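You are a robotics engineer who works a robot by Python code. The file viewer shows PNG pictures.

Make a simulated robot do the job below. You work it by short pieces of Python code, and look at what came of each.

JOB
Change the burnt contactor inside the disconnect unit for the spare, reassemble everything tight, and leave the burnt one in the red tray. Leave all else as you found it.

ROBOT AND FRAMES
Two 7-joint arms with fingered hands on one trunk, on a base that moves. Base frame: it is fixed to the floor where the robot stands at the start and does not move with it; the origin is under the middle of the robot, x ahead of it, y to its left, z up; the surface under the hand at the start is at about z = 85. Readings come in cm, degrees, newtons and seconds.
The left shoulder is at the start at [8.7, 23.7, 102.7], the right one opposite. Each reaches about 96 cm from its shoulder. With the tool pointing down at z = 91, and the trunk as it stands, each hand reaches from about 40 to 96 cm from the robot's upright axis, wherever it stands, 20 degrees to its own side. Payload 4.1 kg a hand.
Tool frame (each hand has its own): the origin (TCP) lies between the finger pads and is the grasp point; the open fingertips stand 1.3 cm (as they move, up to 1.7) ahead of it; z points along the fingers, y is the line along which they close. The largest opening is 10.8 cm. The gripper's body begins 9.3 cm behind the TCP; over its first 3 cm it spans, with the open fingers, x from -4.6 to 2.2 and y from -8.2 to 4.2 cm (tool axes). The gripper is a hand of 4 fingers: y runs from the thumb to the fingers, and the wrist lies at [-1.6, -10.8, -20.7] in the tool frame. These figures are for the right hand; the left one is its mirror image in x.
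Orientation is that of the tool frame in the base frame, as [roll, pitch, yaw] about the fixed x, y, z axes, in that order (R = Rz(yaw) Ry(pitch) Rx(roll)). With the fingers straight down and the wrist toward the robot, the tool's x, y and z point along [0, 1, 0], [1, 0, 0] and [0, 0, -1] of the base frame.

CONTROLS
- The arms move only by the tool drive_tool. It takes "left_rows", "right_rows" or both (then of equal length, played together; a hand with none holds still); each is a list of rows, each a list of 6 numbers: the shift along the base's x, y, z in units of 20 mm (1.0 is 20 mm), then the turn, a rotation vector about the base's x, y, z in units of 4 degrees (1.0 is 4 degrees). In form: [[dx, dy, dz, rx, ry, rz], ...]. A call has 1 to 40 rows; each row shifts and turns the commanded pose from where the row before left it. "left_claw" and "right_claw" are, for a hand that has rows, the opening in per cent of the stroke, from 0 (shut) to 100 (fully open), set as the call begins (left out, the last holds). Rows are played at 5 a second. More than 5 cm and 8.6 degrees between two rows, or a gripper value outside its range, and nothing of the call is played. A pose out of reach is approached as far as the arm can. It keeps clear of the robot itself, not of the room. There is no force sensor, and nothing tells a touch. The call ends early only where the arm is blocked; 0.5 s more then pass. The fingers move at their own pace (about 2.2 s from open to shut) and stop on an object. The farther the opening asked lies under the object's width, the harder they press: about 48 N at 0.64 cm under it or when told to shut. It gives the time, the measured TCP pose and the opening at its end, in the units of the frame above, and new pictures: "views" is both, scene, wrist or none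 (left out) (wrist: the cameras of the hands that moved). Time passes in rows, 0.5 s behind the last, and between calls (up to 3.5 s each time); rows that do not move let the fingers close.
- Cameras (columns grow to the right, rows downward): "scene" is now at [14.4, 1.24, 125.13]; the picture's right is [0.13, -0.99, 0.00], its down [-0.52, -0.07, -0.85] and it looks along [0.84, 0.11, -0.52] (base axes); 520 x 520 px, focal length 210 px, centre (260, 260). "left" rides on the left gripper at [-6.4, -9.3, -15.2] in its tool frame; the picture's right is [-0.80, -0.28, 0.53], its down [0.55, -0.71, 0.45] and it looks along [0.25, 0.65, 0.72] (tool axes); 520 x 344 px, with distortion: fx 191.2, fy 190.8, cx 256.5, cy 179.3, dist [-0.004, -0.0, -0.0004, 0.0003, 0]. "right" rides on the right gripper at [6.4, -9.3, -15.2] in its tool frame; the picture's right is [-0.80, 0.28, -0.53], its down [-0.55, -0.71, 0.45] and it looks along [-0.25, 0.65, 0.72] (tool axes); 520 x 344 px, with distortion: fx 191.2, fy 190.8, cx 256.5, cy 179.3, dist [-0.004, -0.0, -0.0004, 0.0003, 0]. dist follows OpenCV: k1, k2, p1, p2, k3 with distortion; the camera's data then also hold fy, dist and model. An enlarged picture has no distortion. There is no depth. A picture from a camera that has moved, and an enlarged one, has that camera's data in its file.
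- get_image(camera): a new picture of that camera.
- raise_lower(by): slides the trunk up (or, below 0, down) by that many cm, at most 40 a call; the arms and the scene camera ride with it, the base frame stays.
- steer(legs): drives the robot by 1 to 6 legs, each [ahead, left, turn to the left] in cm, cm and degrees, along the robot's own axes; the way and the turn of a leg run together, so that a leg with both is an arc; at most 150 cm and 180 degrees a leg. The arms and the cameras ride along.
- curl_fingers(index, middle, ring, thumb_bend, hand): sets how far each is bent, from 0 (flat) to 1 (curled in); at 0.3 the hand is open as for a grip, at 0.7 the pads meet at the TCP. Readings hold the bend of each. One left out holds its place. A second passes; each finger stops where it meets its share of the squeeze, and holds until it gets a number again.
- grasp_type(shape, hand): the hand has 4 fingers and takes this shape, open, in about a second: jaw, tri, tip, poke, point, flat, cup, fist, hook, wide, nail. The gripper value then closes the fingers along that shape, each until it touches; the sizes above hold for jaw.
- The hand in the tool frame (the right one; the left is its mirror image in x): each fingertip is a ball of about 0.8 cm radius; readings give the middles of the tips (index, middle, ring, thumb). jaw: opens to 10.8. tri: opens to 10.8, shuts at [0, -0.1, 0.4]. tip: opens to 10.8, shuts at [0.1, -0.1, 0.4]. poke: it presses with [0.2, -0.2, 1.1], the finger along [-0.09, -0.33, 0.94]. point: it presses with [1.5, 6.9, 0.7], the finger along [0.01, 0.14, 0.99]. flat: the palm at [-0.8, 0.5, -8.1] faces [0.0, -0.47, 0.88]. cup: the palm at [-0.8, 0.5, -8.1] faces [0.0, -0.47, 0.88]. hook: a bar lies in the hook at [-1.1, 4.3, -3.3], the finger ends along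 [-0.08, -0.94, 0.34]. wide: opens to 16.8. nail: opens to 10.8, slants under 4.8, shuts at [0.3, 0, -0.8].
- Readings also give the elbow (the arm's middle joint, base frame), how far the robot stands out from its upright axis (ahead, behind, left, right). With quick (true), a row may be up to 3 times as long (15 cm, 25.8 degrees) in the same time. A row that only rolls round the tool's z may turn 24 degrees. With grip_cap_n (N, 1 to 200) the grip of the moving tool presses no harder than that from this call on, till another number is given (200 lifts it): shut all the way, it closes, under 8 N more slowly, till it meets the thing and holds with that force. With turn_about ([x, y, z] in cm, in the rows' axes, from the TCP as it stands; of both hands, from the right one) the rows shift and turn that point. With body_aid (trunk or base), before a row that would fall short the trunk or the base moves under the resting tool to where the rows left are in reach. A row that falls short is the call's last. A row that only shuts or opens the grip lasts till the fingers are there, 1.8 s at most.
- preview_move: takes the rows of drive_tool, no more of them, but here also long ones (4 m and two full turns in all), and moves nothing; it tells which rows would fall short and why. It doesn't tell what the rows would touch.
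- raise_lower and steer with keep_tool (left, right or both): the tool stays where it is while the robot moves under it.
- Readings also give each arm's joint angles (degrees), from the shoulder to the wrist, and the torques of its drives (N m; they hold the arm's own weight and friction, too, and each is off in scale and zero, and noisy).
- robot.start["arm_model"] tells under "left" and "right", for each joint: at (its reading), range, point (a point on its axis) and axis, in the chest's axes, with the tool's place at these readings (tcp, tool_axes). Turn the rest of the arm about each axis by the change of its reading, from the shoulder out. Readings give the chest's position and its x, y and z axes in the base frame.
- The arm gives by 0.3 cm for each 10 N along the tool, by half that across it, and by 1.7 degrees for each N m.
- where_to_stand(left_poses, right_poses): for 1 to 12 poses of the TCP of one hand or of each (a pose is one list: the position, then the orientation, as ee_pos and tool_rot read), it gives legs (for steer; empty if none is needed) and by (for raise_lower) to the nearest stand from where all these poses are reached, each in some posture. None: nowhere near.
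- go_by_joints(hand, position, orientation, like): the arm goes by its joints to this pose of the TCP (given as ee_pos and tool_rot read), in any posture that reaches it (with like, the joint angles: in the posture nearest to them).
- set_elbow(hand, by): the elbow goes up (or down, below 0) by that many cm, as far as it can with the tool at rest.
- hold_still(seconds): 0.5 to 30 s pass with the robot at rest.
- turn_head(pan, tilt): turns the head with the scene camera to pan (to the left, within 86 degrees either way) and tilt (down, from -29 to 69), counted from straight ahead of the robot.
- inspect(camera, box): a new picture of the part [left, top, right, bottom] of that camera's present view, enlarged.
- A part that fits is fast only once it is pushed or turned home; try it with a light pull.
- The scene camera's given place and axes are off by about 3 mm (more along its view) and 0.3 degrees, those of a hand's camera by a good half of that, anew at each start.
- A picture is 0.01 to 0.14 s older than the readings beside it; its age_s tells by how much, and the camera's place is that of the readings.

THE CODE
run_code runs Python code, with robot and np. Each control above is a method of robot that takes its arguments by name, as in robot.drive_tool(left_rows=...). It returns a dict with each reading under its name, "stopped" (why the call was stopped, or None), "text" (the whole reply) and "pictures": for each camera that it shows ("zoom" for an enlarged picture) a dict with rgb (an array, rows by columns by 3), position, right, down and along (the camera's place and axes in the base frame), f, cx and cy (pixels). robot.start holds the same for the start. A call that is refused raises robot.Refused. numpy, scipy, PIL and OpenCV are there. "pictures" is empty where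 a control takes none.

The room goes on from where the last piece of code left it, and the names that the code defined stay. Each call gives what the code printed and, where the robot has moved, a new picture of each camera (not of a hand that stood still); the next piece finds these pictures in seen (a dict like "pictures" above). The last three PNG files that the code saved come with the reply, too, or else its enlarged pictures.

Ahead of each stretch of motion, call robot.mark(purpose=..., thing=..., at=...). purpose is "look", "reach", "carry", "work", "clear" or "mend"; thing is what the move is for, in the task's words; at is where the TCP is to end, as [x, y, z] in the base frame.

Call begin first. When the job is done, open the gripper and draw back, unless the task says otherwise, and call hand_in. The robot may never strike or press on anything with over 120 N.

Request:
begin()

```text
The code runs in /workdir/runs/start0.
time_s: 0.0
left_ee_pos: [53.68, 40.58, 107.79]
left_tool_rot: [-179.8, 0.0, 90.1]
left_grip_width: 10.77
left_shape: jaw
left_bend: [0.3, 0.3, 0.3, 0.3]
left_fingertips: [[-0.89, 6.18, 0.37], [1.0, 6.18, 0.41], [2.74, 6.23, 0.02], [0.76, -6.11, 0.27]]
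left_joint angles: [52.6, 85.8, -7.9, 121.7, 87.0, -98.8, 46.8]
left_joint torques: [12.86, 12.08, 7.8, -2.38, -1.16, 0.58, 0.08]
left_elbow: [22.27, 59.27, 107.08]
right_ee_pos: [65.58, -15.61, 106.7]
right_tool_rot: [-179.9, 0.1, 89.9]
right_grip_width: 10.75
right_shape: jaw
right_bend: [0.3, 0.3, 0.3, 0.3]
right_fingertips: [[0.86, 6.16, 0.37], [-1.0, 6.19, 0.46], [-2.75, 6.27, -0.08], [-0.72, -6.1, 0.21]]
right_joint angles: [95.5, 58.8, -54.4, 88.1, -103.9, 92.2, -131.6]
right_joint torques: [20.92, 4.93, 10.49, -0.39, 0.29, -0.48, -0.22]
right_elbow: [39.03, -43.98, 115.65]
trunk travel left (down, up): [-52.5, 41.5]
robot x, y, heading: [-0.07, 0.03, -0.3]
stands out: [73.8, 28.9, 67.3, 52.0]
chest position: [0.39, 0.04, 101.82]
chest axes: [[1.0, 0.0, -0.0039], [0.0, 1.0, -0.0009], [0.0039, 0.0009, 1.0]]
head pan, tilt: [7.2, 31.4]
at 0 s; pictures: scene, right, left
```

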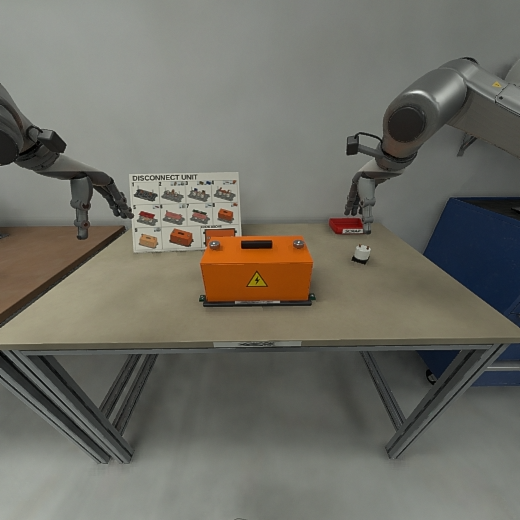

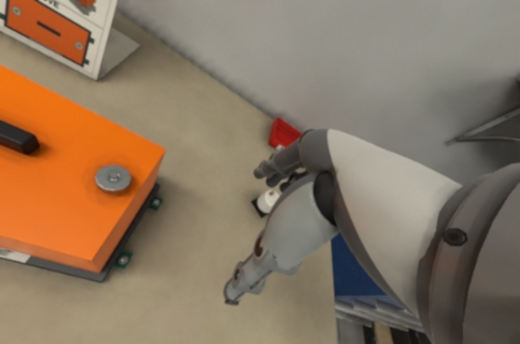

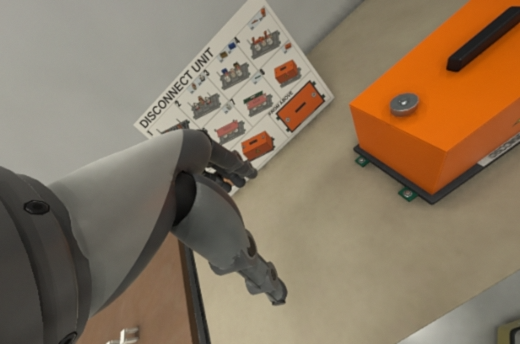

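```python
r=robot.inspect(camera="scene", box=[125,165,245,260])
from PIL import Image
print(r['pictures']['zoom']['rgb'].shape, {k:v for k,v in r['pictures']['zoom'].items() if k!='rgb'})
r=robot.inspect(camera="scene", box=[190,215,325,320])
r=robot.inspect(camera="scene", box=[315,195,395,275])
print(robot.start.keys())
print(robot.start['arm_model'])
```

```text
(520, 520, 3) {'position': array([ 14.4 ,   1.24, 125.13]), 'right': array([ 1.259e-01, -9.920e-01,  4.000e-04]), 'down': array([-0.5199, -0.0663, -0.8517]), 'along': array([ 0.8449,  0.107 , -0.5241]), 'f': 907.7, 'cx': 585.0, 'cy': 465.8, 'age_s': 0.032}
dict_keys(['stopped', 'text', 'time_s', 'left_ee_pos', 'left_tool_rot', 'left_grip_width', 'left_shape', 'left_bend', 'left_fingertips', 'left_joint angles', 'left_joint torques', 'left_elbow', 'right_ee_pos', 'right_tool_rot', 'right_grip_width', 'right_shape', 'right_bend', 'right_fingertips', 'right_joint angles', 'right_joint torques', 'right_elbow', 'trunk travel left (down, up)', 'robot x, y, heading', 'stands out', 'chest position', 'chest axes', 'head pan, tilt', 'pictures', 'arm_model'])
{'left': {'at': [52.6, 85.82, -7.9, 121.67, 87.01, -98.84, 46.83], 'range': [[-66.0, 170.0], [-23.0, 147.0], [-147.0, 147.0], [2.0, 144.0], [-164.0, 164.0], [-115.0, 115.0], [-172.0, 172.0]], 'point': [[6.61, 16.48, 0.07], [8.33, 23.58, 0.9], [11.65, 34.55, 1.65], [21.62, 59.33, 5.51], [28.25, 53.85, 12.41], [42.0, 42.13, 27.23], [45.34, 42.13, 22.86]], 'axis': [[0.0011, -0.9551, -0.2964], [0.6044, -0.2354, 0.7611], [-0.2893, -0.955, -0.0657], [0.6522, -0.1464, -0.7438], [-0.4445, 0.721, -0.5316], [-0.5792, -0.684, -0.4434], [-0.6069, -0.0012, 0.7948]], 'slides': [False, False, False, False, False, False, False], 'tcp': [52.96, 40.54, 6.6], 'tool_axes': [[-0.0006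, 1.0, 0.0011], [1.0, 0.0006, 0.0064], [0.0064, 0.0011, -1.0]]}, 'right': {'at': [95.55, 58.76, -54.43, 88.09, -103.89, 92.21, -131.62], 'range': [[-66.0, 170.0], [-23.0, 147.0], [-147.0, 147.0], [2.0, 144.0], [-164.0, 164.0], [-115.0, 115.0], [-172.0, 172.0]], 'point': [[6.61, -16.66, 0.04], [8.76, -23.31, 2.32], [17.3, -30.35, 5.4], [38.74, -44.35, 13.91], [46.36, -38.48, 19.3], [53.8, -17.38, 26.09], [57.14, -17.38, 21.72]], 'axis': [[-0.0011, -0.9556, 0.2947], [0.1004, -0.2933, -0.9507], [0.7436, -0.6128, 0.2675], [-0.4662, -0.1883, 0.8644], [0.5038, 0.7467, 0.4343], [-0.5941, 0.6645, -0.4533], [0.6072, 0.0008, -0.7946]], 'slides': [False, False, False, False, False, False, False], 'tcp': [64.76, -15.74, 5.47], 'tool_axes': [[-0.0002, 1.0, 0.0009], [1.0, 0.0002, 0.0067], [0.0067, 0.0009, -1.0]]}}
at 0 s; pictures: 002_zoom.png, 003_zoom.png, 004_zoom.png
```

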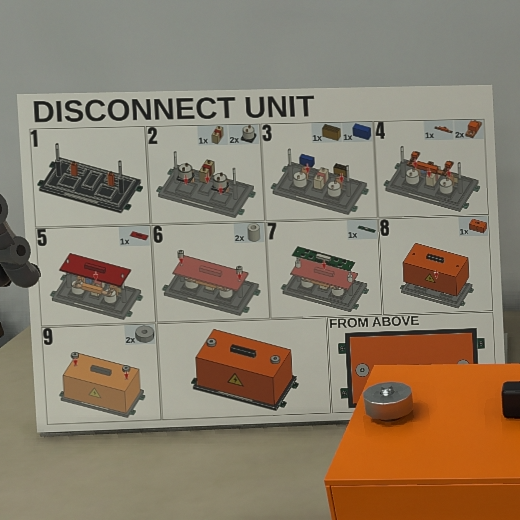

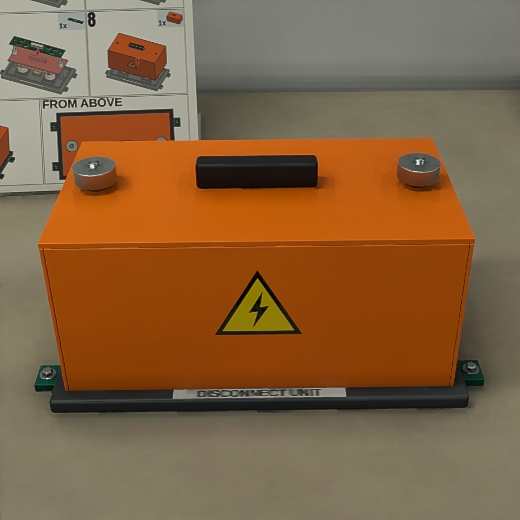

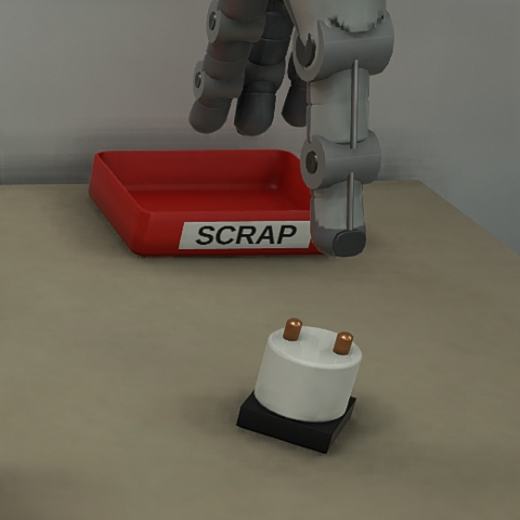

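```python
import cv2
def zoom(cam, box, name=None, scale=1):
    r=robot.inspect(camera=cam, box=box)
    p=r['pictures']['zoom']
    if name:
        im=Image.fromarray(p['rgb'])
        if scale!=1: im=im.resize((int(im.width*scale),int(im.height*scale)),Image.LANCZOS)
        im.save(name)
    return p
a=zoom('scene',[130,190,186,246],'a.png',2)
b=zoom('scene',[184,188,242,246],'b.png',2)
```

```text
at 0 s; pictures: a.png, b.png
```

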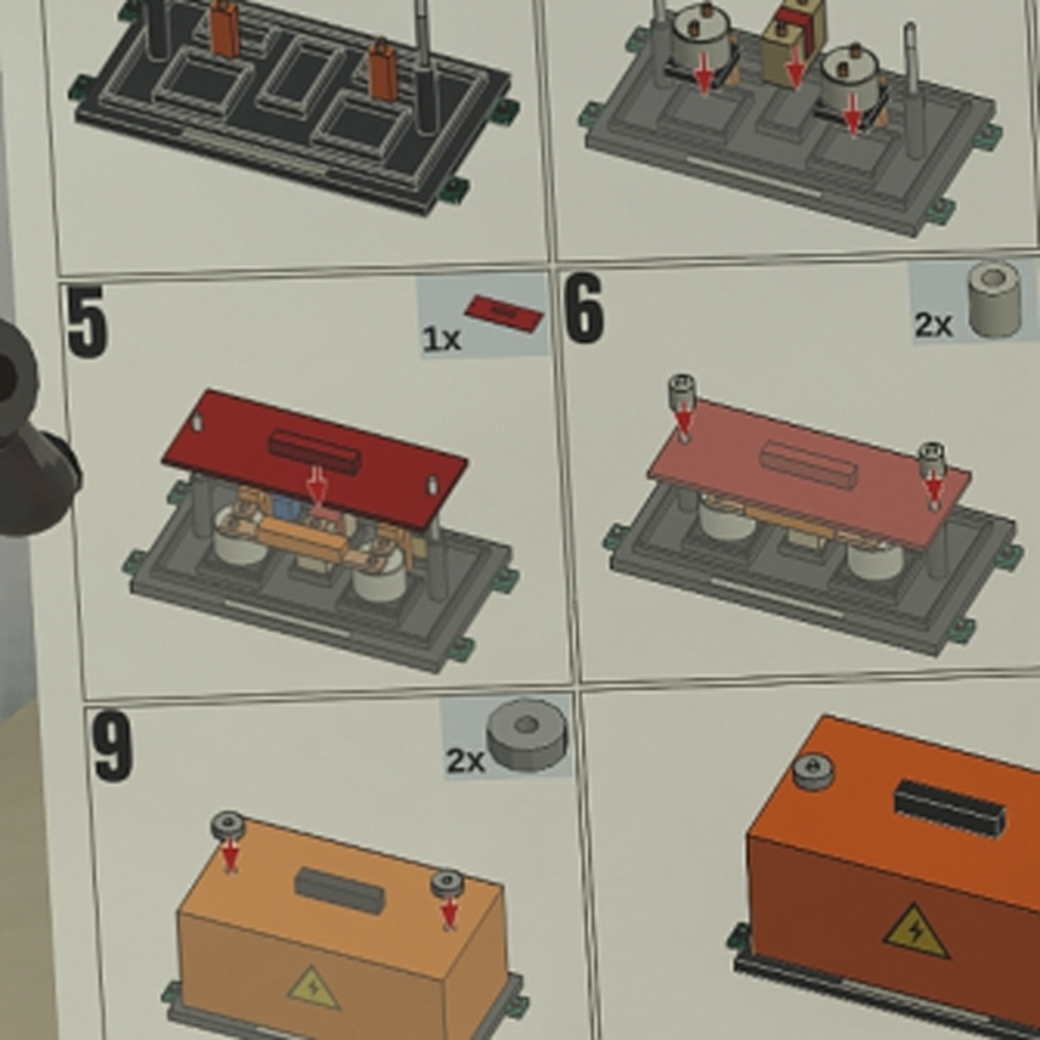

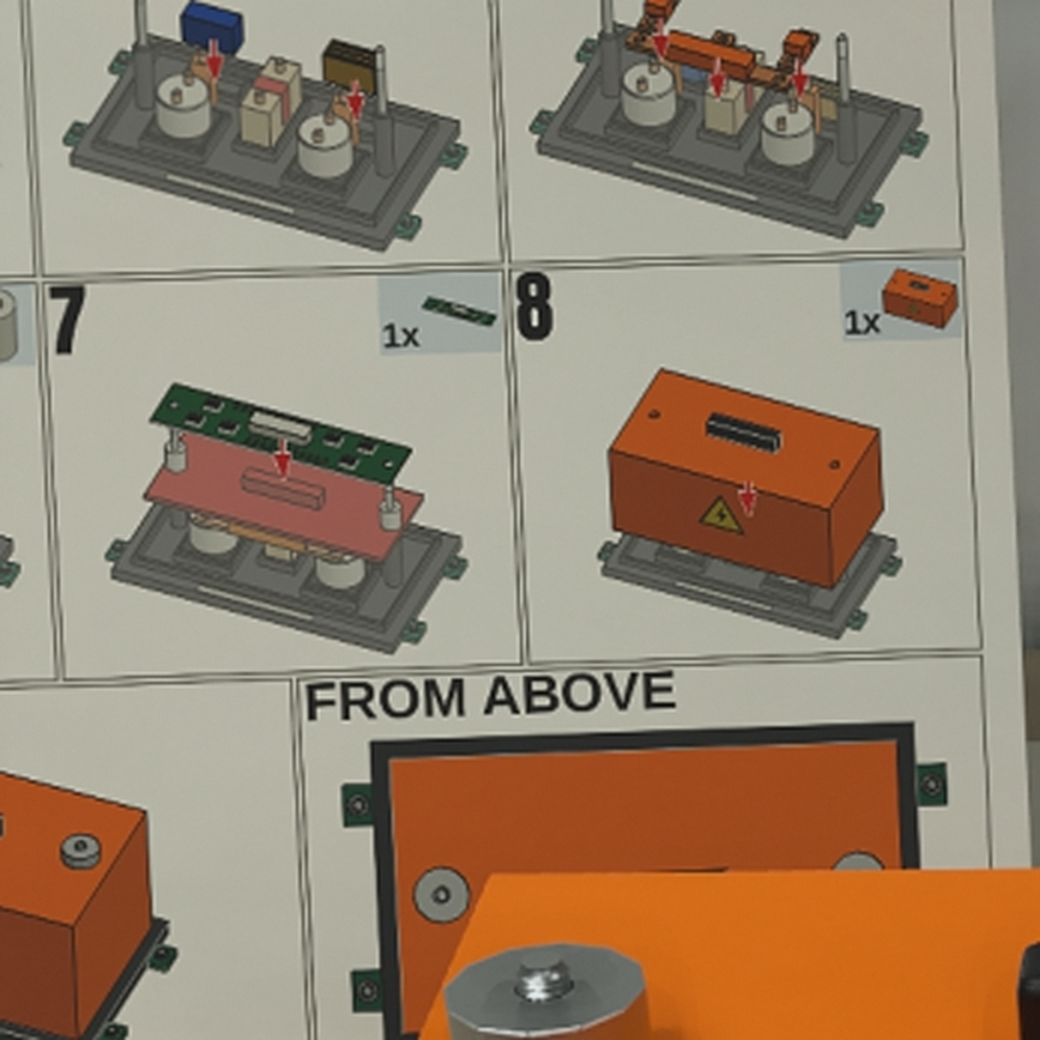

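```python
a=zoom('scene',[157,177,190,210],'a.png',2)
b=zoom('scene',[184,177,217,210],'b.png',2)
c=zoom('scene',[210,177,243,210],'c.png',2)
```

```text
at 0 s; pictures: a.png, b.png, c.png
```

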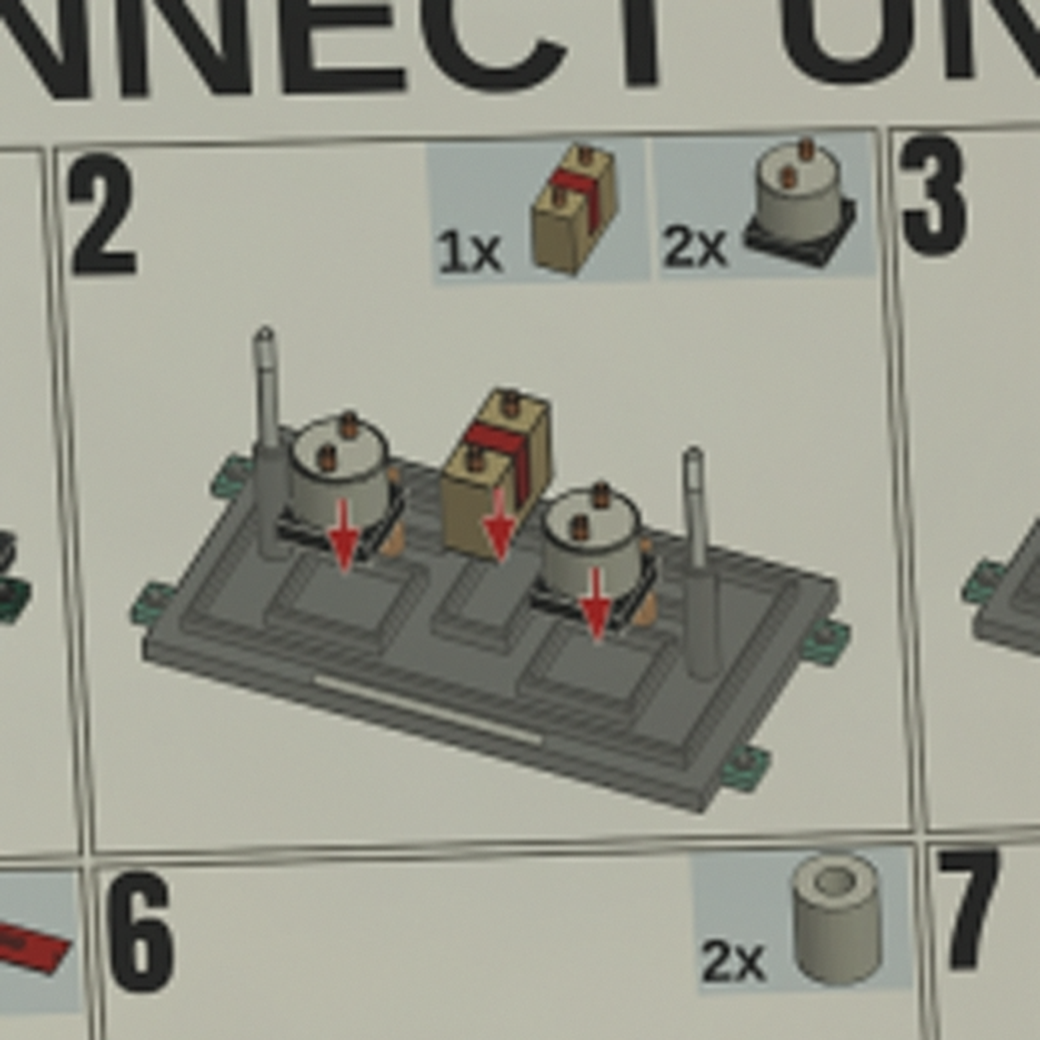

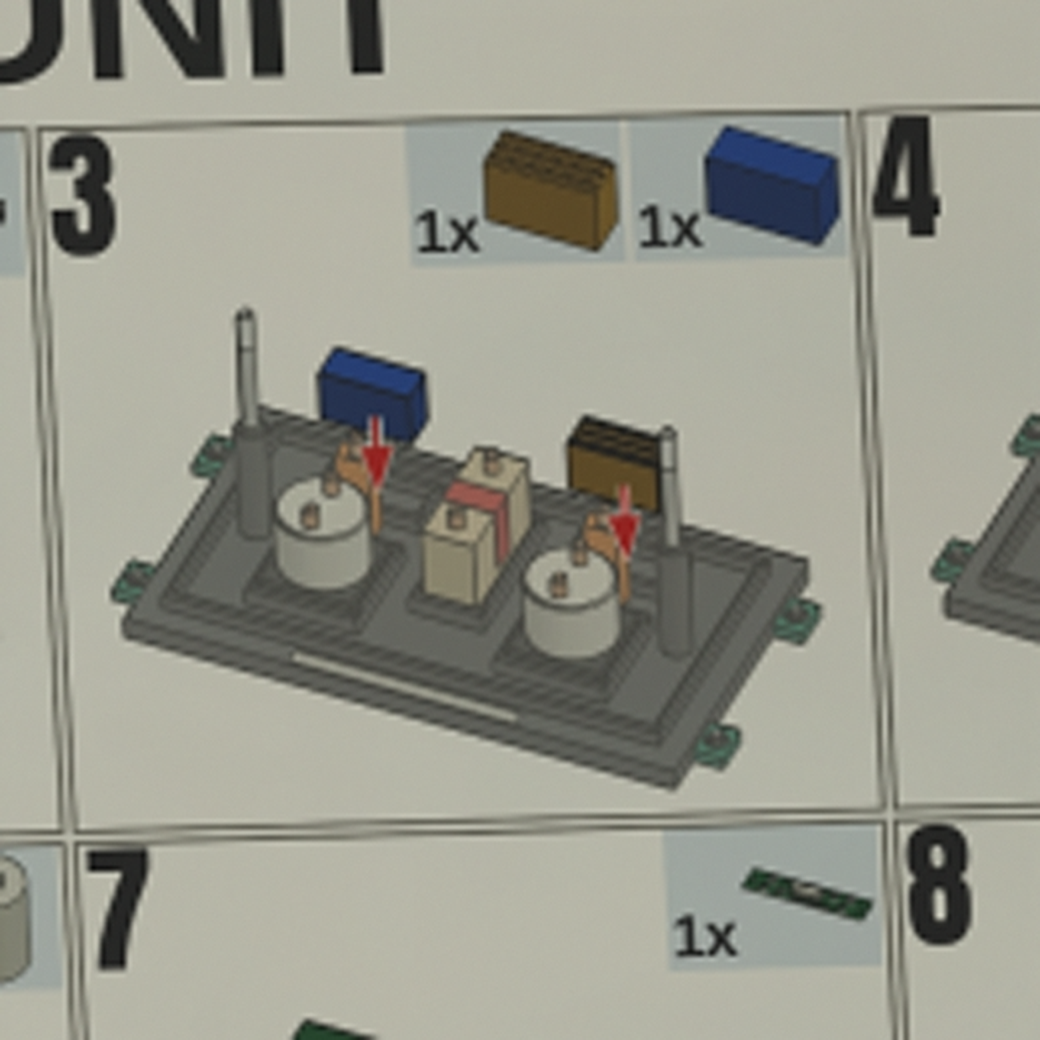

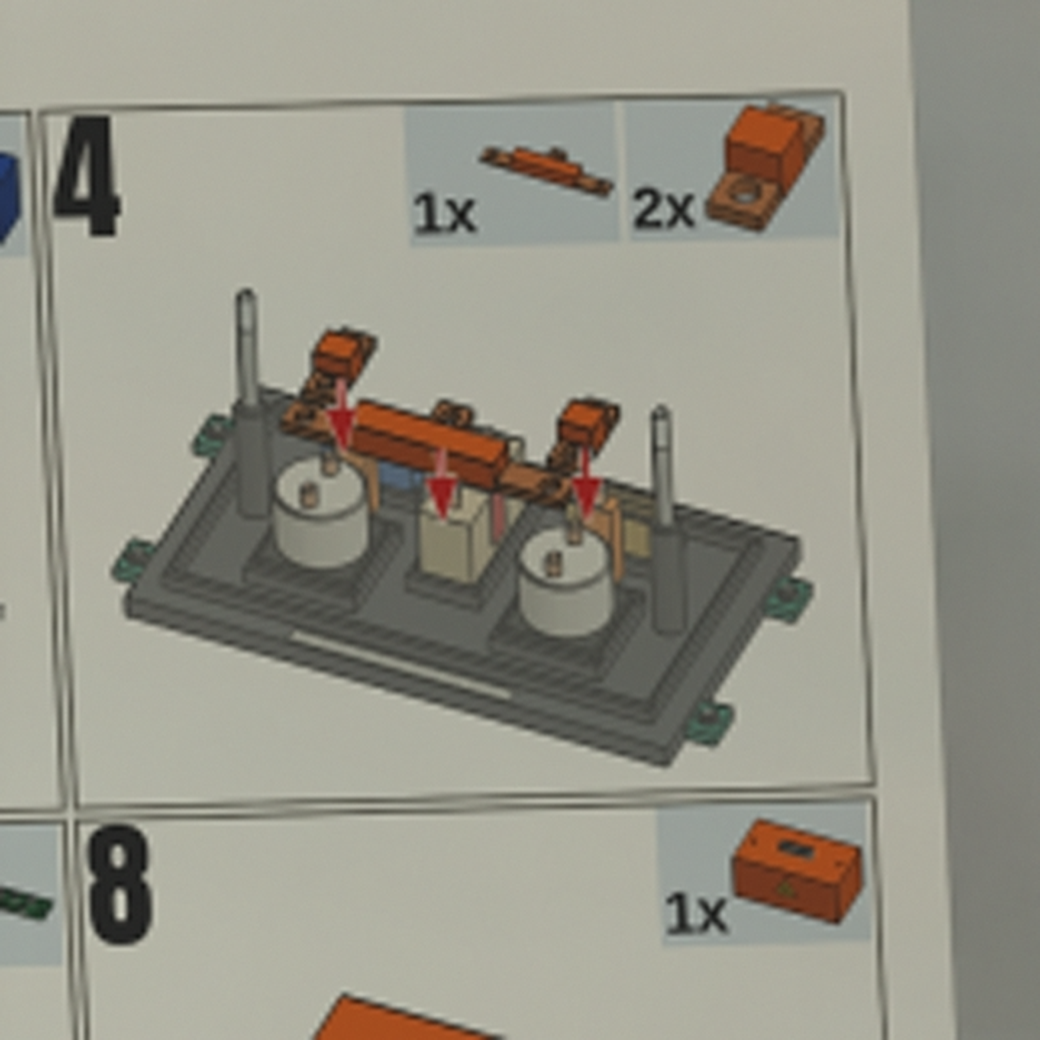

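```python
a=zoom('scene',[200,228,232,260],'a.png',2)
b=zoom('scene',[283,228,315,260],'b.png',2)
c=zoom('scene',[205,300,305,400],'c.png',2)
za,zb=a,b
for p in (a,b): print({k:v for k,v in p.items() if k!='rgb'})
print({k:v for k,v in robot.start['pictures']['right'].items() if k!='rgb'})
print({k:v for k,v in robot.start['pictures']['left'].items() if k!='rgb'})
print({k:v for k,v in robot.start['pictures']['scene'].items() if k!='rgb'})
```

```text
{'position': array([ 14.4 ,   1.24, 125.13]), 'right': array([ 1.259e-01, -9.920e-01,  4.000e-04]), 'down': array([-0.5199, -0.0663, -0.8517]), 'along': array([ 0.8449,  0.107 , -0.5241]), 'f': 3351.5, 'cx': 964.0, 'cy': 516.0, 'age_s': 0.032}
{'position': array([ 14.4 ,   1.24, 125.13]), 'right': array([ 1.259e-01, -9.920e-01,  4.000e-04]), 'down': array([-0.5199, -0.0663, -0.8517]), 'along': array([ 0.8449,  0.107 , -0.5241]), 'f': 3351.5, 'cx': -364.0, 'cy': 516.0, 'age_s': 0.032}
{'position': array([ 56.39,  -9.22, 121.97]), 'right': array([ 0.284 , -0.7971,  0.5329]), 'down': array([-0.7058, -0.55  , -0.4466]), 'along': array([ 0.6491, -0.2494, -0.7187]), 'f': 191.2, 'cx': 256.5, 'cy': 179.3, 'fy': 190.8, 'dist': array([-0.004 , -0.    , -0.0004,  0.0003,  0.    ]), 'model': 'radial', 'age_s': 0.045}
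{'position': array([ 44.47,  34.2 , 123.19]), 'right': array([-0.2838, -0.7972, -0.5329]), 'down': array([-0.7058,  0.5498, -0.4466]), 'along': array([ 0.649 ,  0.2494, -0.7188]), 'f': 191.2, 'cx': 256.5, 'cy': 179.3, 'fy': 190.8, 'dist': array([-0.004 , -0.    , -0.0004,  0.0003,  0.    ]), 'model': 'radial', 'age_s': 0.024}
{'position': array([ 14.4 ,   1.24, 125.13]), 'right': array([ 1.259e-01, -9.920e-01,  4.000e-04]), 'down': array([-0.5199, -0.0663, -0.8517]), 'along': array([ 0.8449,  0.107 , -0.5241]), 'f': 209.5, 'cx': 260.0, 'cy': 260.0, 'age_s': 0.032}
at 0 s; pictures: a.png, b.png, c.png
```

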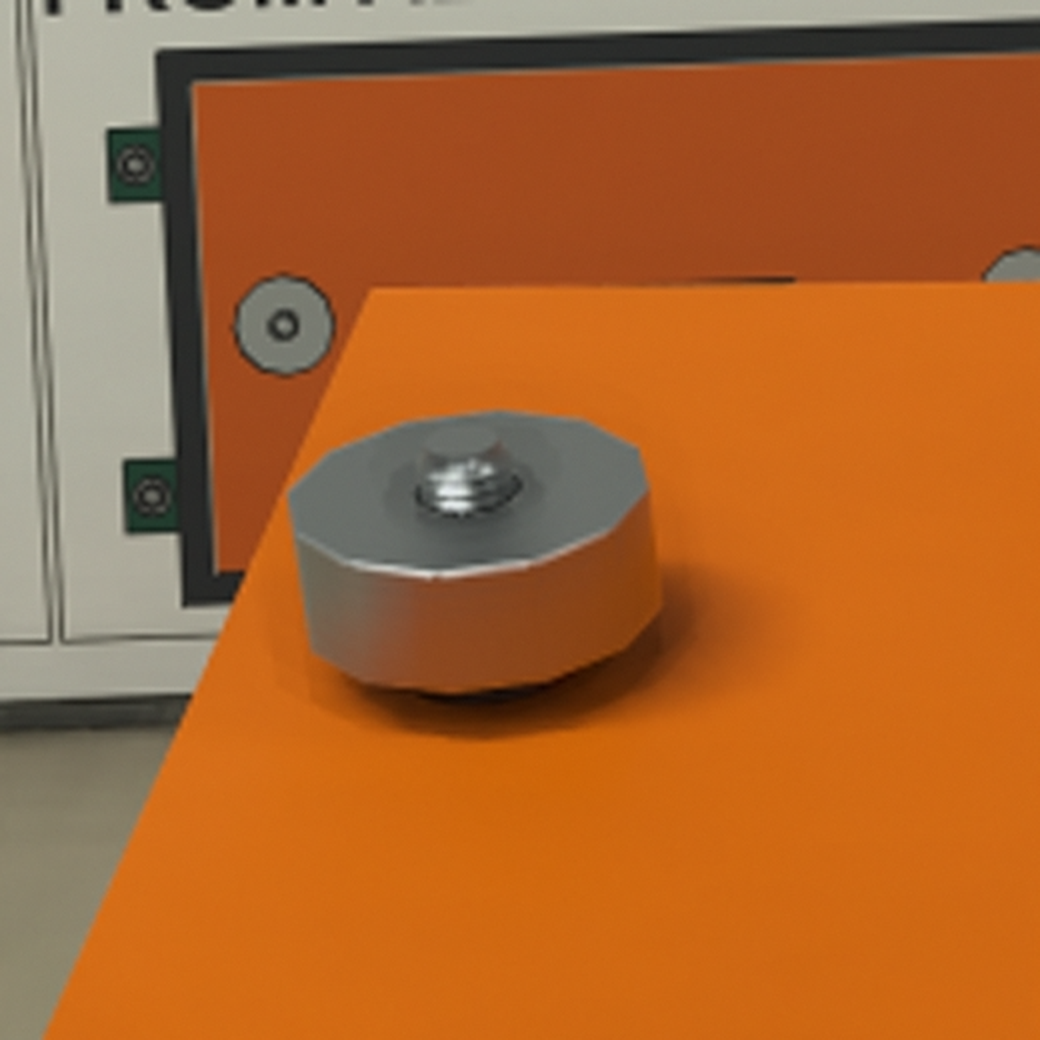

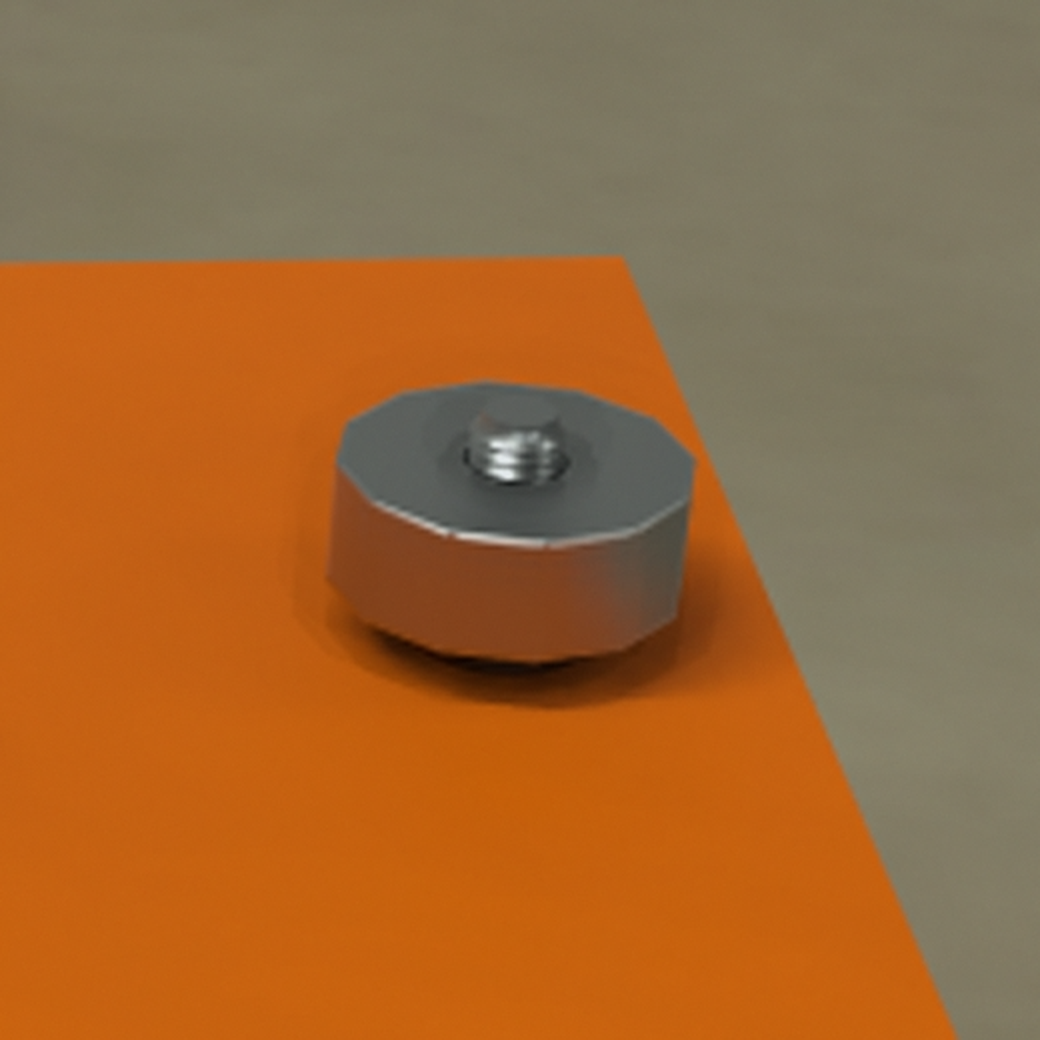

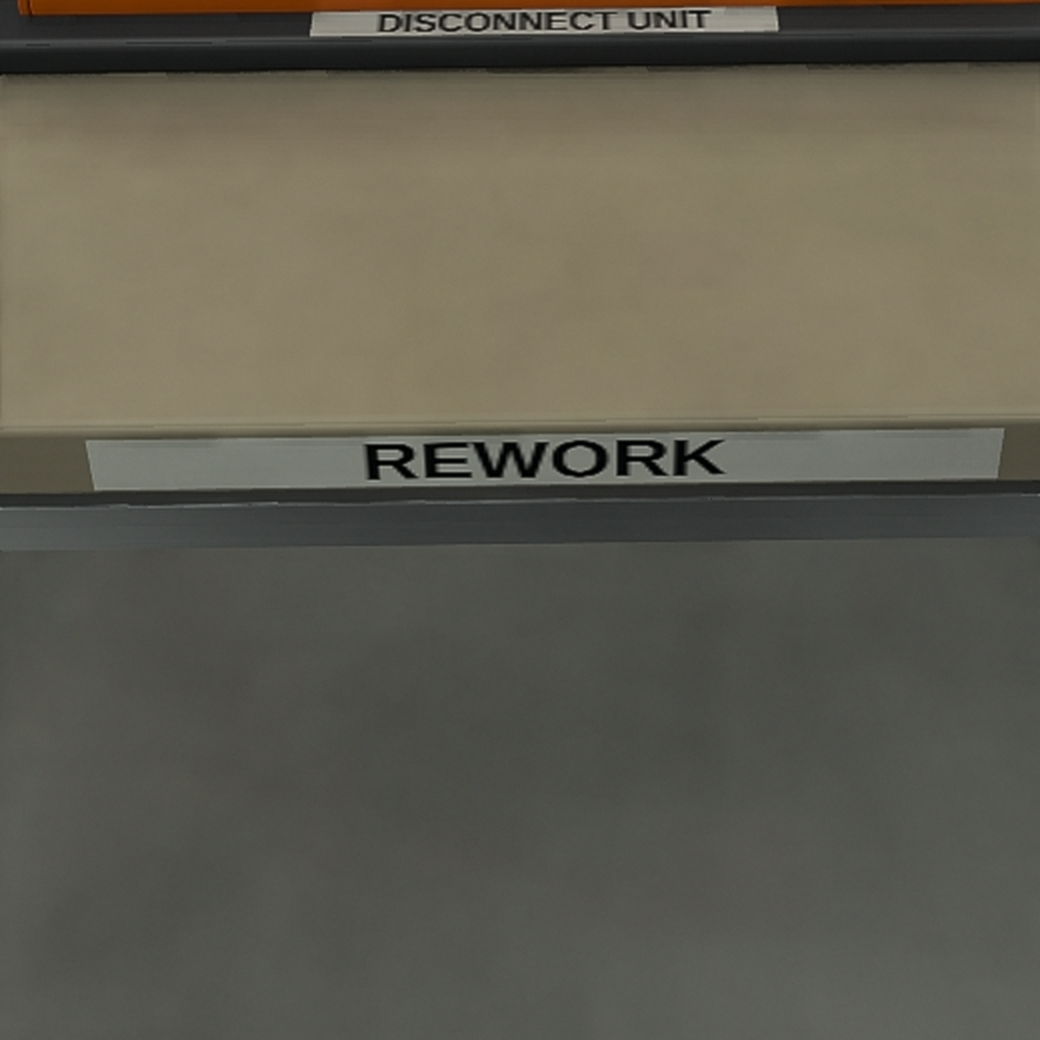

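```python
zr=zoom('right',[83,158,143,198],'a.png',2)
zl=zoom('left',[374,85,434,125],'b.png',2)
for p in (zr,zl): print(p['rgb'].shape,{k:v for k,v in p.items() if k!='rgb'})
def ray(p,u,v):
    x=(u-p['cx'])/p['f']; y=(v-p['cy'])/p.get('fy',p['f'])
    if 'dist' in p:
        K=np.array([[p['f'],0,p['cx']],[0,p['fy'],p['cy']],[0,0,1.]])
        q=cv2.undistortPoints(np.array([[[u,v]]],float),K,np.array(p['dist'],float))[0,0]; x,y=q
    d=np.array(p['along'])+x*np.array(p['right'])+y*np.array(p['down'])
    return np.array(p['position'],float), d/np.linalg.norm(d)
def onz(p,u,v,z):
    o,d=ray(p,u,v); return o+d*(z-o[2])/d[2]
def tri(*obs):
    A=np.zeros((3,3));b=np.zeros(3);R=[]
    for p,u,v in obs:
        o,d=ray(p,u,v);M=np.eye(3)-np.outer(d,d);A+=M;b+=M@o;R.append((o,M))
    X=np.linalg.solve(A,b)
    return X.round(2),[round(float(np.linalg.norm(M@(X-o))),2) for o,M in R]
def proj(p,X):
    X=np.atleast_2d(np.array(X,float))-p['position']
    z=X@p['along']
    return np.stack([p['cx']+p['f']*(X@p['right'])/z, p['cy']+p.get('fy',p['f'])*(X@p['down'])/z],-1)
np.set_printoptions(precision=2,suppress=True,linewidth=150)
```

```text
(347, 520, 3) {'position': array([ 56.39,  -9.22, 121.97]), 'right': array([ 0.284 , -0.7971,  0.5329]), 'down': array([-0.7058, -0.55  , -0.4466]), 'along': array([ 0.6491, -0.2494, -0.7187]), 'f': 1644.5, 'cx': 1498.2, 'cy': 183.7, 'age_s': 0.045}
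(347, 520, 3) {'position': array([ 44.47,  34.2 , 123.19]), 'right': array([-0.2838, -0.7972, -0.5329]), 'down': array([-0.7058,  0.5498, -0.4466]), 'along': array([ 0.649 ,  0.2494, -0.7188]), 'f': 1645.7, 'cx': -1012.3, 'cy': 815.4, 'age_s': 0.024}
at 0 s; pictures: a.png, b.png
```

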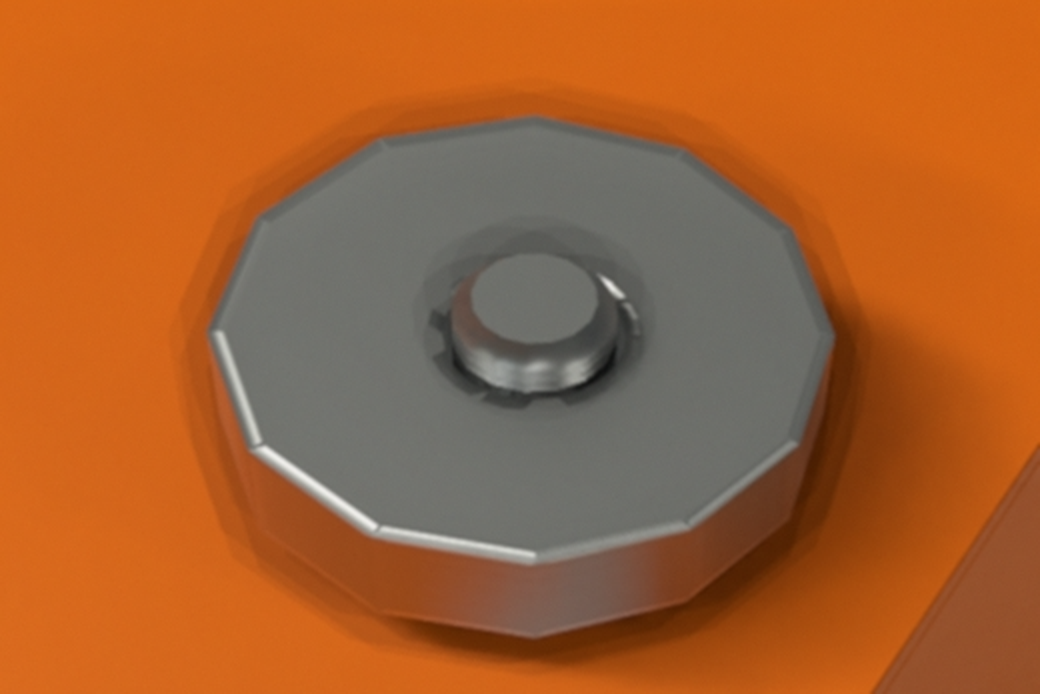

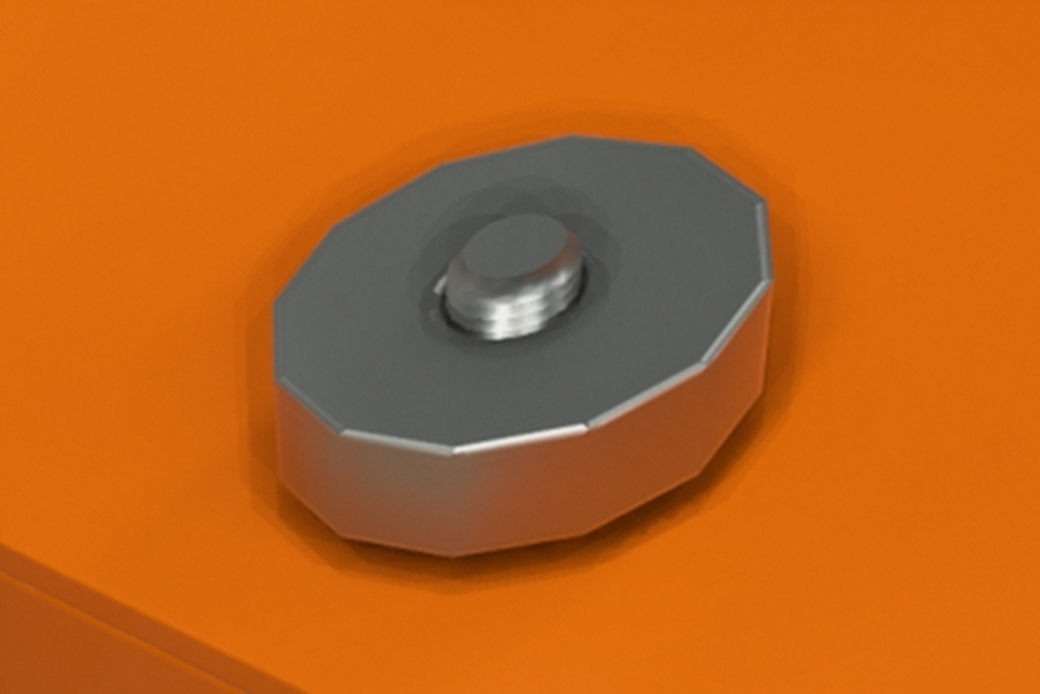

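```python
SR=tri((zb,520/2,412/2),(zr,534/2,297/2)); SL=tri((za,463/2,442/2),(zl,518/2,246/2))
print('stud tips',SR,SL)
print('nut corner R', tri((zb,548/2,545/2),(zr,376/2,528/2)),tri((zb,450/2,535/2),(zr,376/2,528/2)),tri((zb,450/2,535/2),(zr,257/2,448/2)))
S0=robot.start['pictures']
zc=zoom('scene',[190,215,325,320],'a.png',2)
zr2=zoom('right',[0,60,210,300],'b.png',2)
zl2=zoom('left',[335,0,520,215],'c.png',2)
print(zr2['rgb'].shape)
```

```text
stud tips (array([ 64.99,  -2.52, 100.66]), [0.21, 0.21]) (array([ 62.27,  19.56, 100.17]), [0.05, 0.05])
nut corner R (array([ 63.57,  -2.73, 100.18]), [0.22, 0.22]) (array([63.79, -2.29, 99.93]), [0.14, 0.14]) (array([ 63.66,  -1.97, 100.17]), [0.2, 0.2])
(347, 520, 3)
at 0 s; pictures: a.png, b.png, c.png
```

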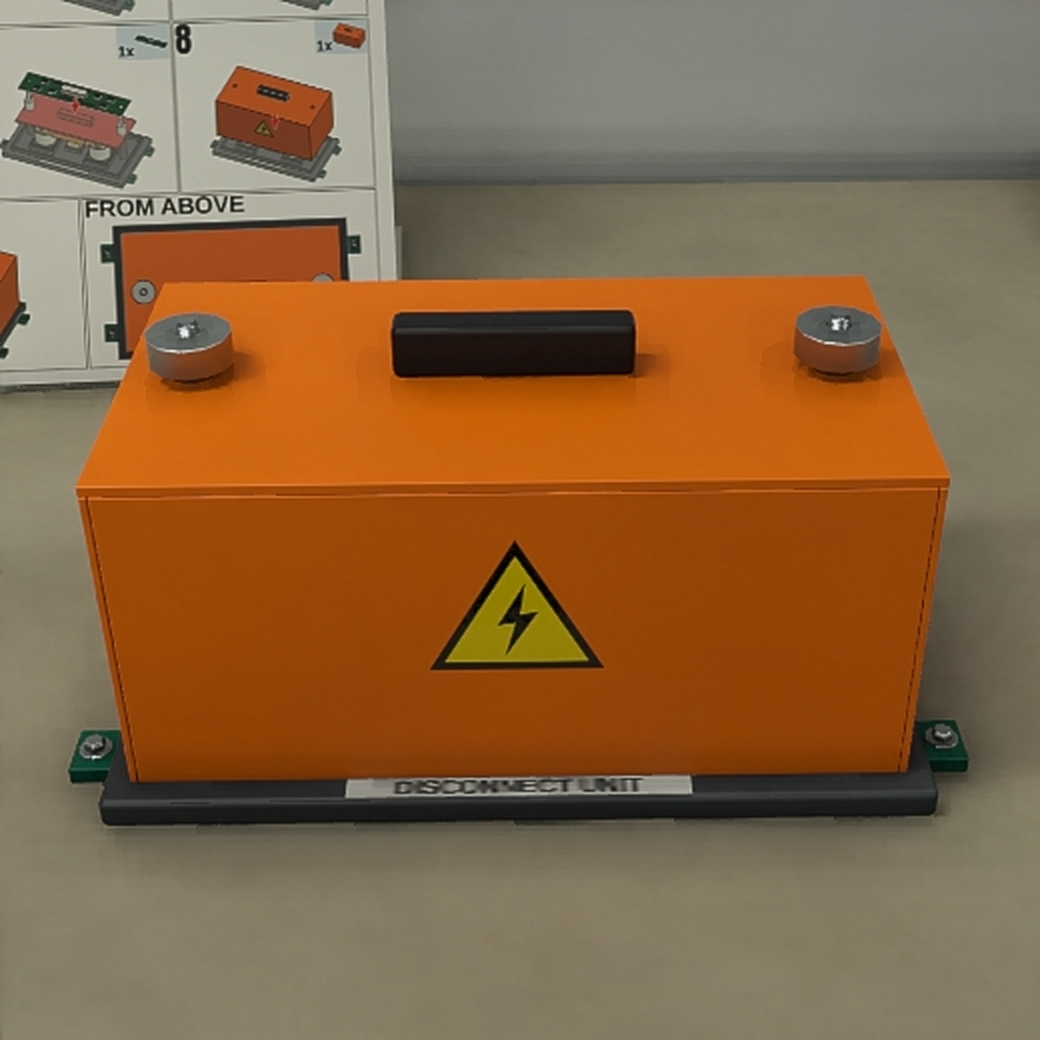

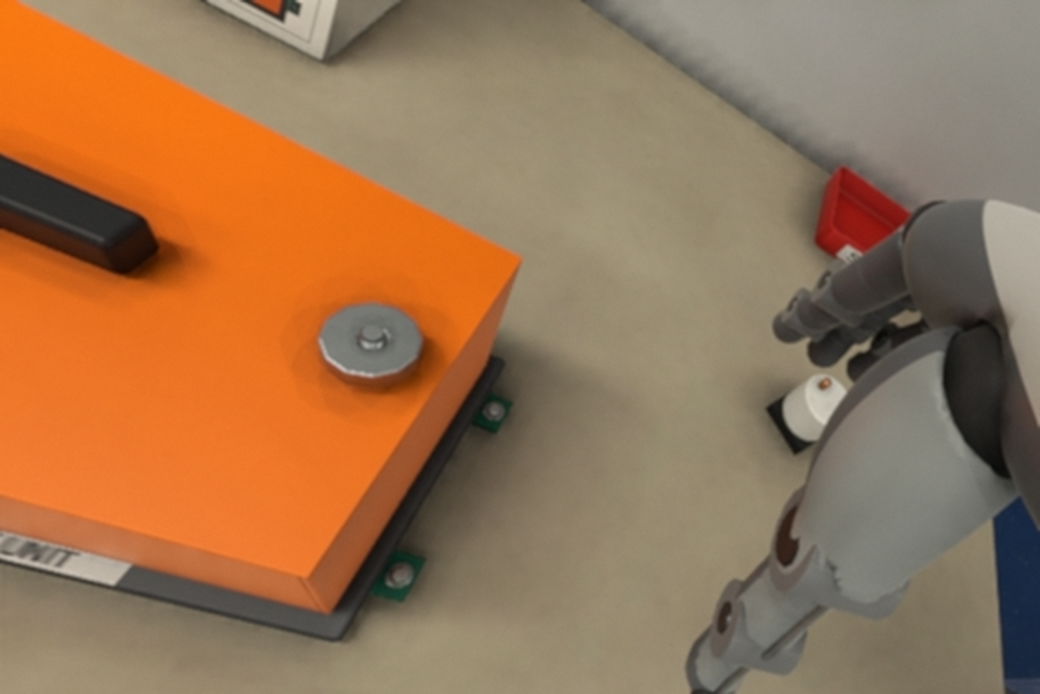

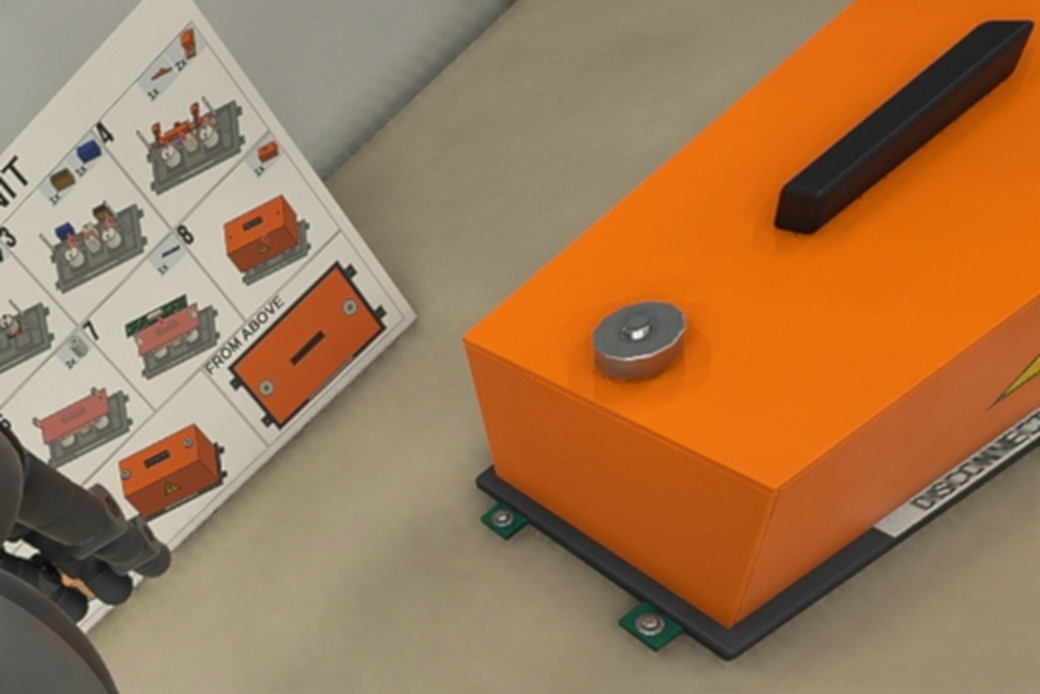

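```python
from scipy.optimize import least_squares
from scipy.spatial.transform import Rotation as Rot
OBS=[]  # (cam name, picture meta, point name, u, v, sigma px)
def meta(p): return {k:(np.array(v,float) if k in('position','right','down','along') else v) for k,v in p.items() if k!='rgb'}
def add(cam,p,name,u,v,s=2,sig=1.0): OBS.append((cam,meta(p),name,u/s,v/s,sig))
add('scene',zb,'SR',520,412,sig=2);add('right',zr,'SR',534,297,sig=1.5)
add('scene',za,'SL',463,442,sig=2);add('left',zl,'SL',518,246,sig=1.5)
for n,u,v in [('FL',77,486),('FR',950,479),('BL',165,283),('BR',864,276),('bFL',131,782),('bFR',908,771),('scFL',94,741),('scFR',942,730)]: add('scene',zc,n,u,v)
for n,u,v in [('FR',306,577),('BR',521,259),('bFR',329,614),('scFR',399,572),('scBR',494,410)]: add('right',zr2,n,u,v)
for n,u,v in [('FL',777,489),('BL',463,337),('bFL',731,628),('scFL',650,621),('scBL',503,517)]: add('left',zl2,n,u,v)
for n in ['SR','SL','FL','FR','BL','BR','bFL','bFR','scFL','scFR']:
    print(n,tri(*[(o[1],o[3],o[4]) for o in OBS if o[2]==n]))
```

```text
SR (array([ 64.99,  -2.52, 100.66]), [0.21, 0.21])
SL (array([ 62.27,  19.56, 100.17]), [0.05, 0.05])
FL (array([54.44, 20.85, 98.18]), [0.13, 0.13])
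FR (array([58.04, -5.86, 98.52]), [0.22, 0.22])
BL (array([69.42, 22.98, 98.  ]), [0.07, 0.07])
BR (array([72.33, -3.87, 98.72]), [0.21, 0.21])
bFL (array([54.43, 20.84, 85.88]), [0.17, 0.17])
bFR (array([57.97, -5.94, 86.56]), [0.27, 0.27])
scFL (array([56.63, 23.06, 85.59]), [0.18, 0.18])
scFR (array([60.64, -7.32, 86.28]), [0.31, 0.31])
at 0 s; pictures: none, as the robot has not moved
```

```python
CAMS=['scene','right','left']
CE={c:np.zeros(6) for c in CAMS}   # dpos (cm, camera axes), drot (deg, camera axes)
def corr(p,e):
    R=np.stack([p['right'],p['down'],p['along']],1).astype(float)
    U,_,Vt=np.linalg.svd(R);R=U@Vt
    R2=R@Rot.from_rotvec(np.radians(e[3:])).as_matrix()
    q=dict(p);q['position']=np.array(p['position'])+R@e[:3];q['right'],q['down'],q['along']=R2.T
    return q
PRI={'scene':np.array([.25,.25,.4,.25,.25,.25]),'right':np.array([.14,.14,.22,.15,.15,.15]),'left':np.array([.14,.14,.22,.15,.15,.15])}
CONS=[]
def bundle(verbose=True):
    names=sorted({o[2] for o in OBS})
    x0=[CE[c] for c in CAMS]
    for n in names:
        ob=[(o[1],o[3],o[4]) for o in OBS if o[2]==n]
        x0.append(PT[n] if n in PT else (tri(*ob)[0] if len(ob)>1 else onz(*ob[0],90)))
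    x0=np.concatenate(x0)
    def un(x):
        return {c:x[6*i:6*i+6] for i,c in enumerate(CAMS)},{n:x[18+3*i:21+3*i] for i,n in enumerate(names)}
    def res(x):
        ce,P=un(x);r=[]
        for c,p,n,u,v,s in OBS:
            q=corr(p,ce[c]);uv=proj(q,P[n])[0]
            dist=(P[n]-q['position'])@q['along']
            sg=np.hypot(s,0.025*p['f']/abs(dist))
            r+=[(uv[0]-u)/sg,(uv[1]-v)/sg]
        for c in CAMS: r+=list(ce[c]/PRI[c])
        for f in CONS: r+=list(np.atleast_1d(f(P)))
        return np.array(r)
    s=least_squares(res,x0)
    ce,P=un(s.x);CE.update(ce);PT.update(P)
    cov=np.linalg.pinv(s.jac.T@s.jac);sd=np.sqrt(np.diag(cov));sce,sP=un(sd)
    if verbose:
        print('cost',s.cost,'n',len(s.fun))
        for c in CAMS: print(c,ce[c],sce[c])
        for n in names: print(n,P[n],sP[n])
        for i,o in enumerate(OBS):
            if np.abs(s.fun[2*i:2*i+2]).max()>2: print('big',i,o[0],o[2],s.fun[2*i:2*i+2])
PT={}
def c1(P):
    r=[(P[a][2]-P[b][2])/.02 for a,b in [('FL','FR'),('BL','BR'),('FL','BL'),('SL','SR'),('bFL','bFR'),('scFL','scFR'),('scFL','scBL'),('scFR','scBR')]]
    r+=list((P['FL']-P['bFL'])[:2]/.02)+list((P['FR']-P['bFR'])[:2]/.02)
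    r+=list((P['FL']+P['BR']-P['FR']-P['BL'])[:2]/.02)
    e=P['FL']-P['FR'];e=e/np.linalg.norm(e)
    r+=[e@(P['BL']-P['FL'])/.02, np.cross(e,P['SL']-P['SR'])[2]/.02]
    return np.array(r)
CONS=[c1]
bundle()
e=PT['FL']-PT['FR'];print(np.linalg.norm(e),np.degrees(np.arctan2(-e[0],e[1])),np.linalg.norm(PT['BL']-PT['FL']),np.linalg.norm(PT['SL']-PT['SR']))
```

```text
cost 3.2917971999408064 n 78
scene [-0.18 -0.04 -0.08  0.05 -0.28  0.19] [0.18 0.18 0.25 0.17 0.17 0.12]
right [ 0.04  0.02 -0.04  0.03  0.04 -0.04] [0.13 0.11 0.18 0.14 0.14 0.14]
left [ 0.03 -0.01  0.1   0.02 -0.   -0.  ] [0.12 0.12 0.17 0.14 0.14 0.14]
BL [68.85 23.23 98.48] [0.21 0.14 0.2 ]
BR [72.67 -3.62 98.48] [0.21 0.14 0.2 ]
FL [54.25 21.15 98.48] [0.15 0.14 0.2 ]
FR [58.08 -5.7  98.48] [0.16 0.14 0.2 ]
SL [ 61.97  19.86 100.51] [0.17 0.13 0.19]
SR [ 65.13  -2.3  100.51] [0.17 0.13 0.19]
bFL [54.25 21.14 86.34] [0.15 0.14 0.25]
bFR [58.08 -5.7  86.34] [0.16 0.14 0.25]
scBL [66.09 24.82 86.09] [0.25 0.19 0.26]
scBR [70.51 -5.76 86.09] [0.24 0.19 0.26]
scFL [56.38 23.33 86.09] [0.18 0.15 0.26]
scFR [60.73 -7.13 86.09] [0.18 0.16 0.26]
27.11445994938571 8.110089074195496 14.73980841841606 22.38514533643925
at 0 s; pictures: none, as the robot has not moved
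```

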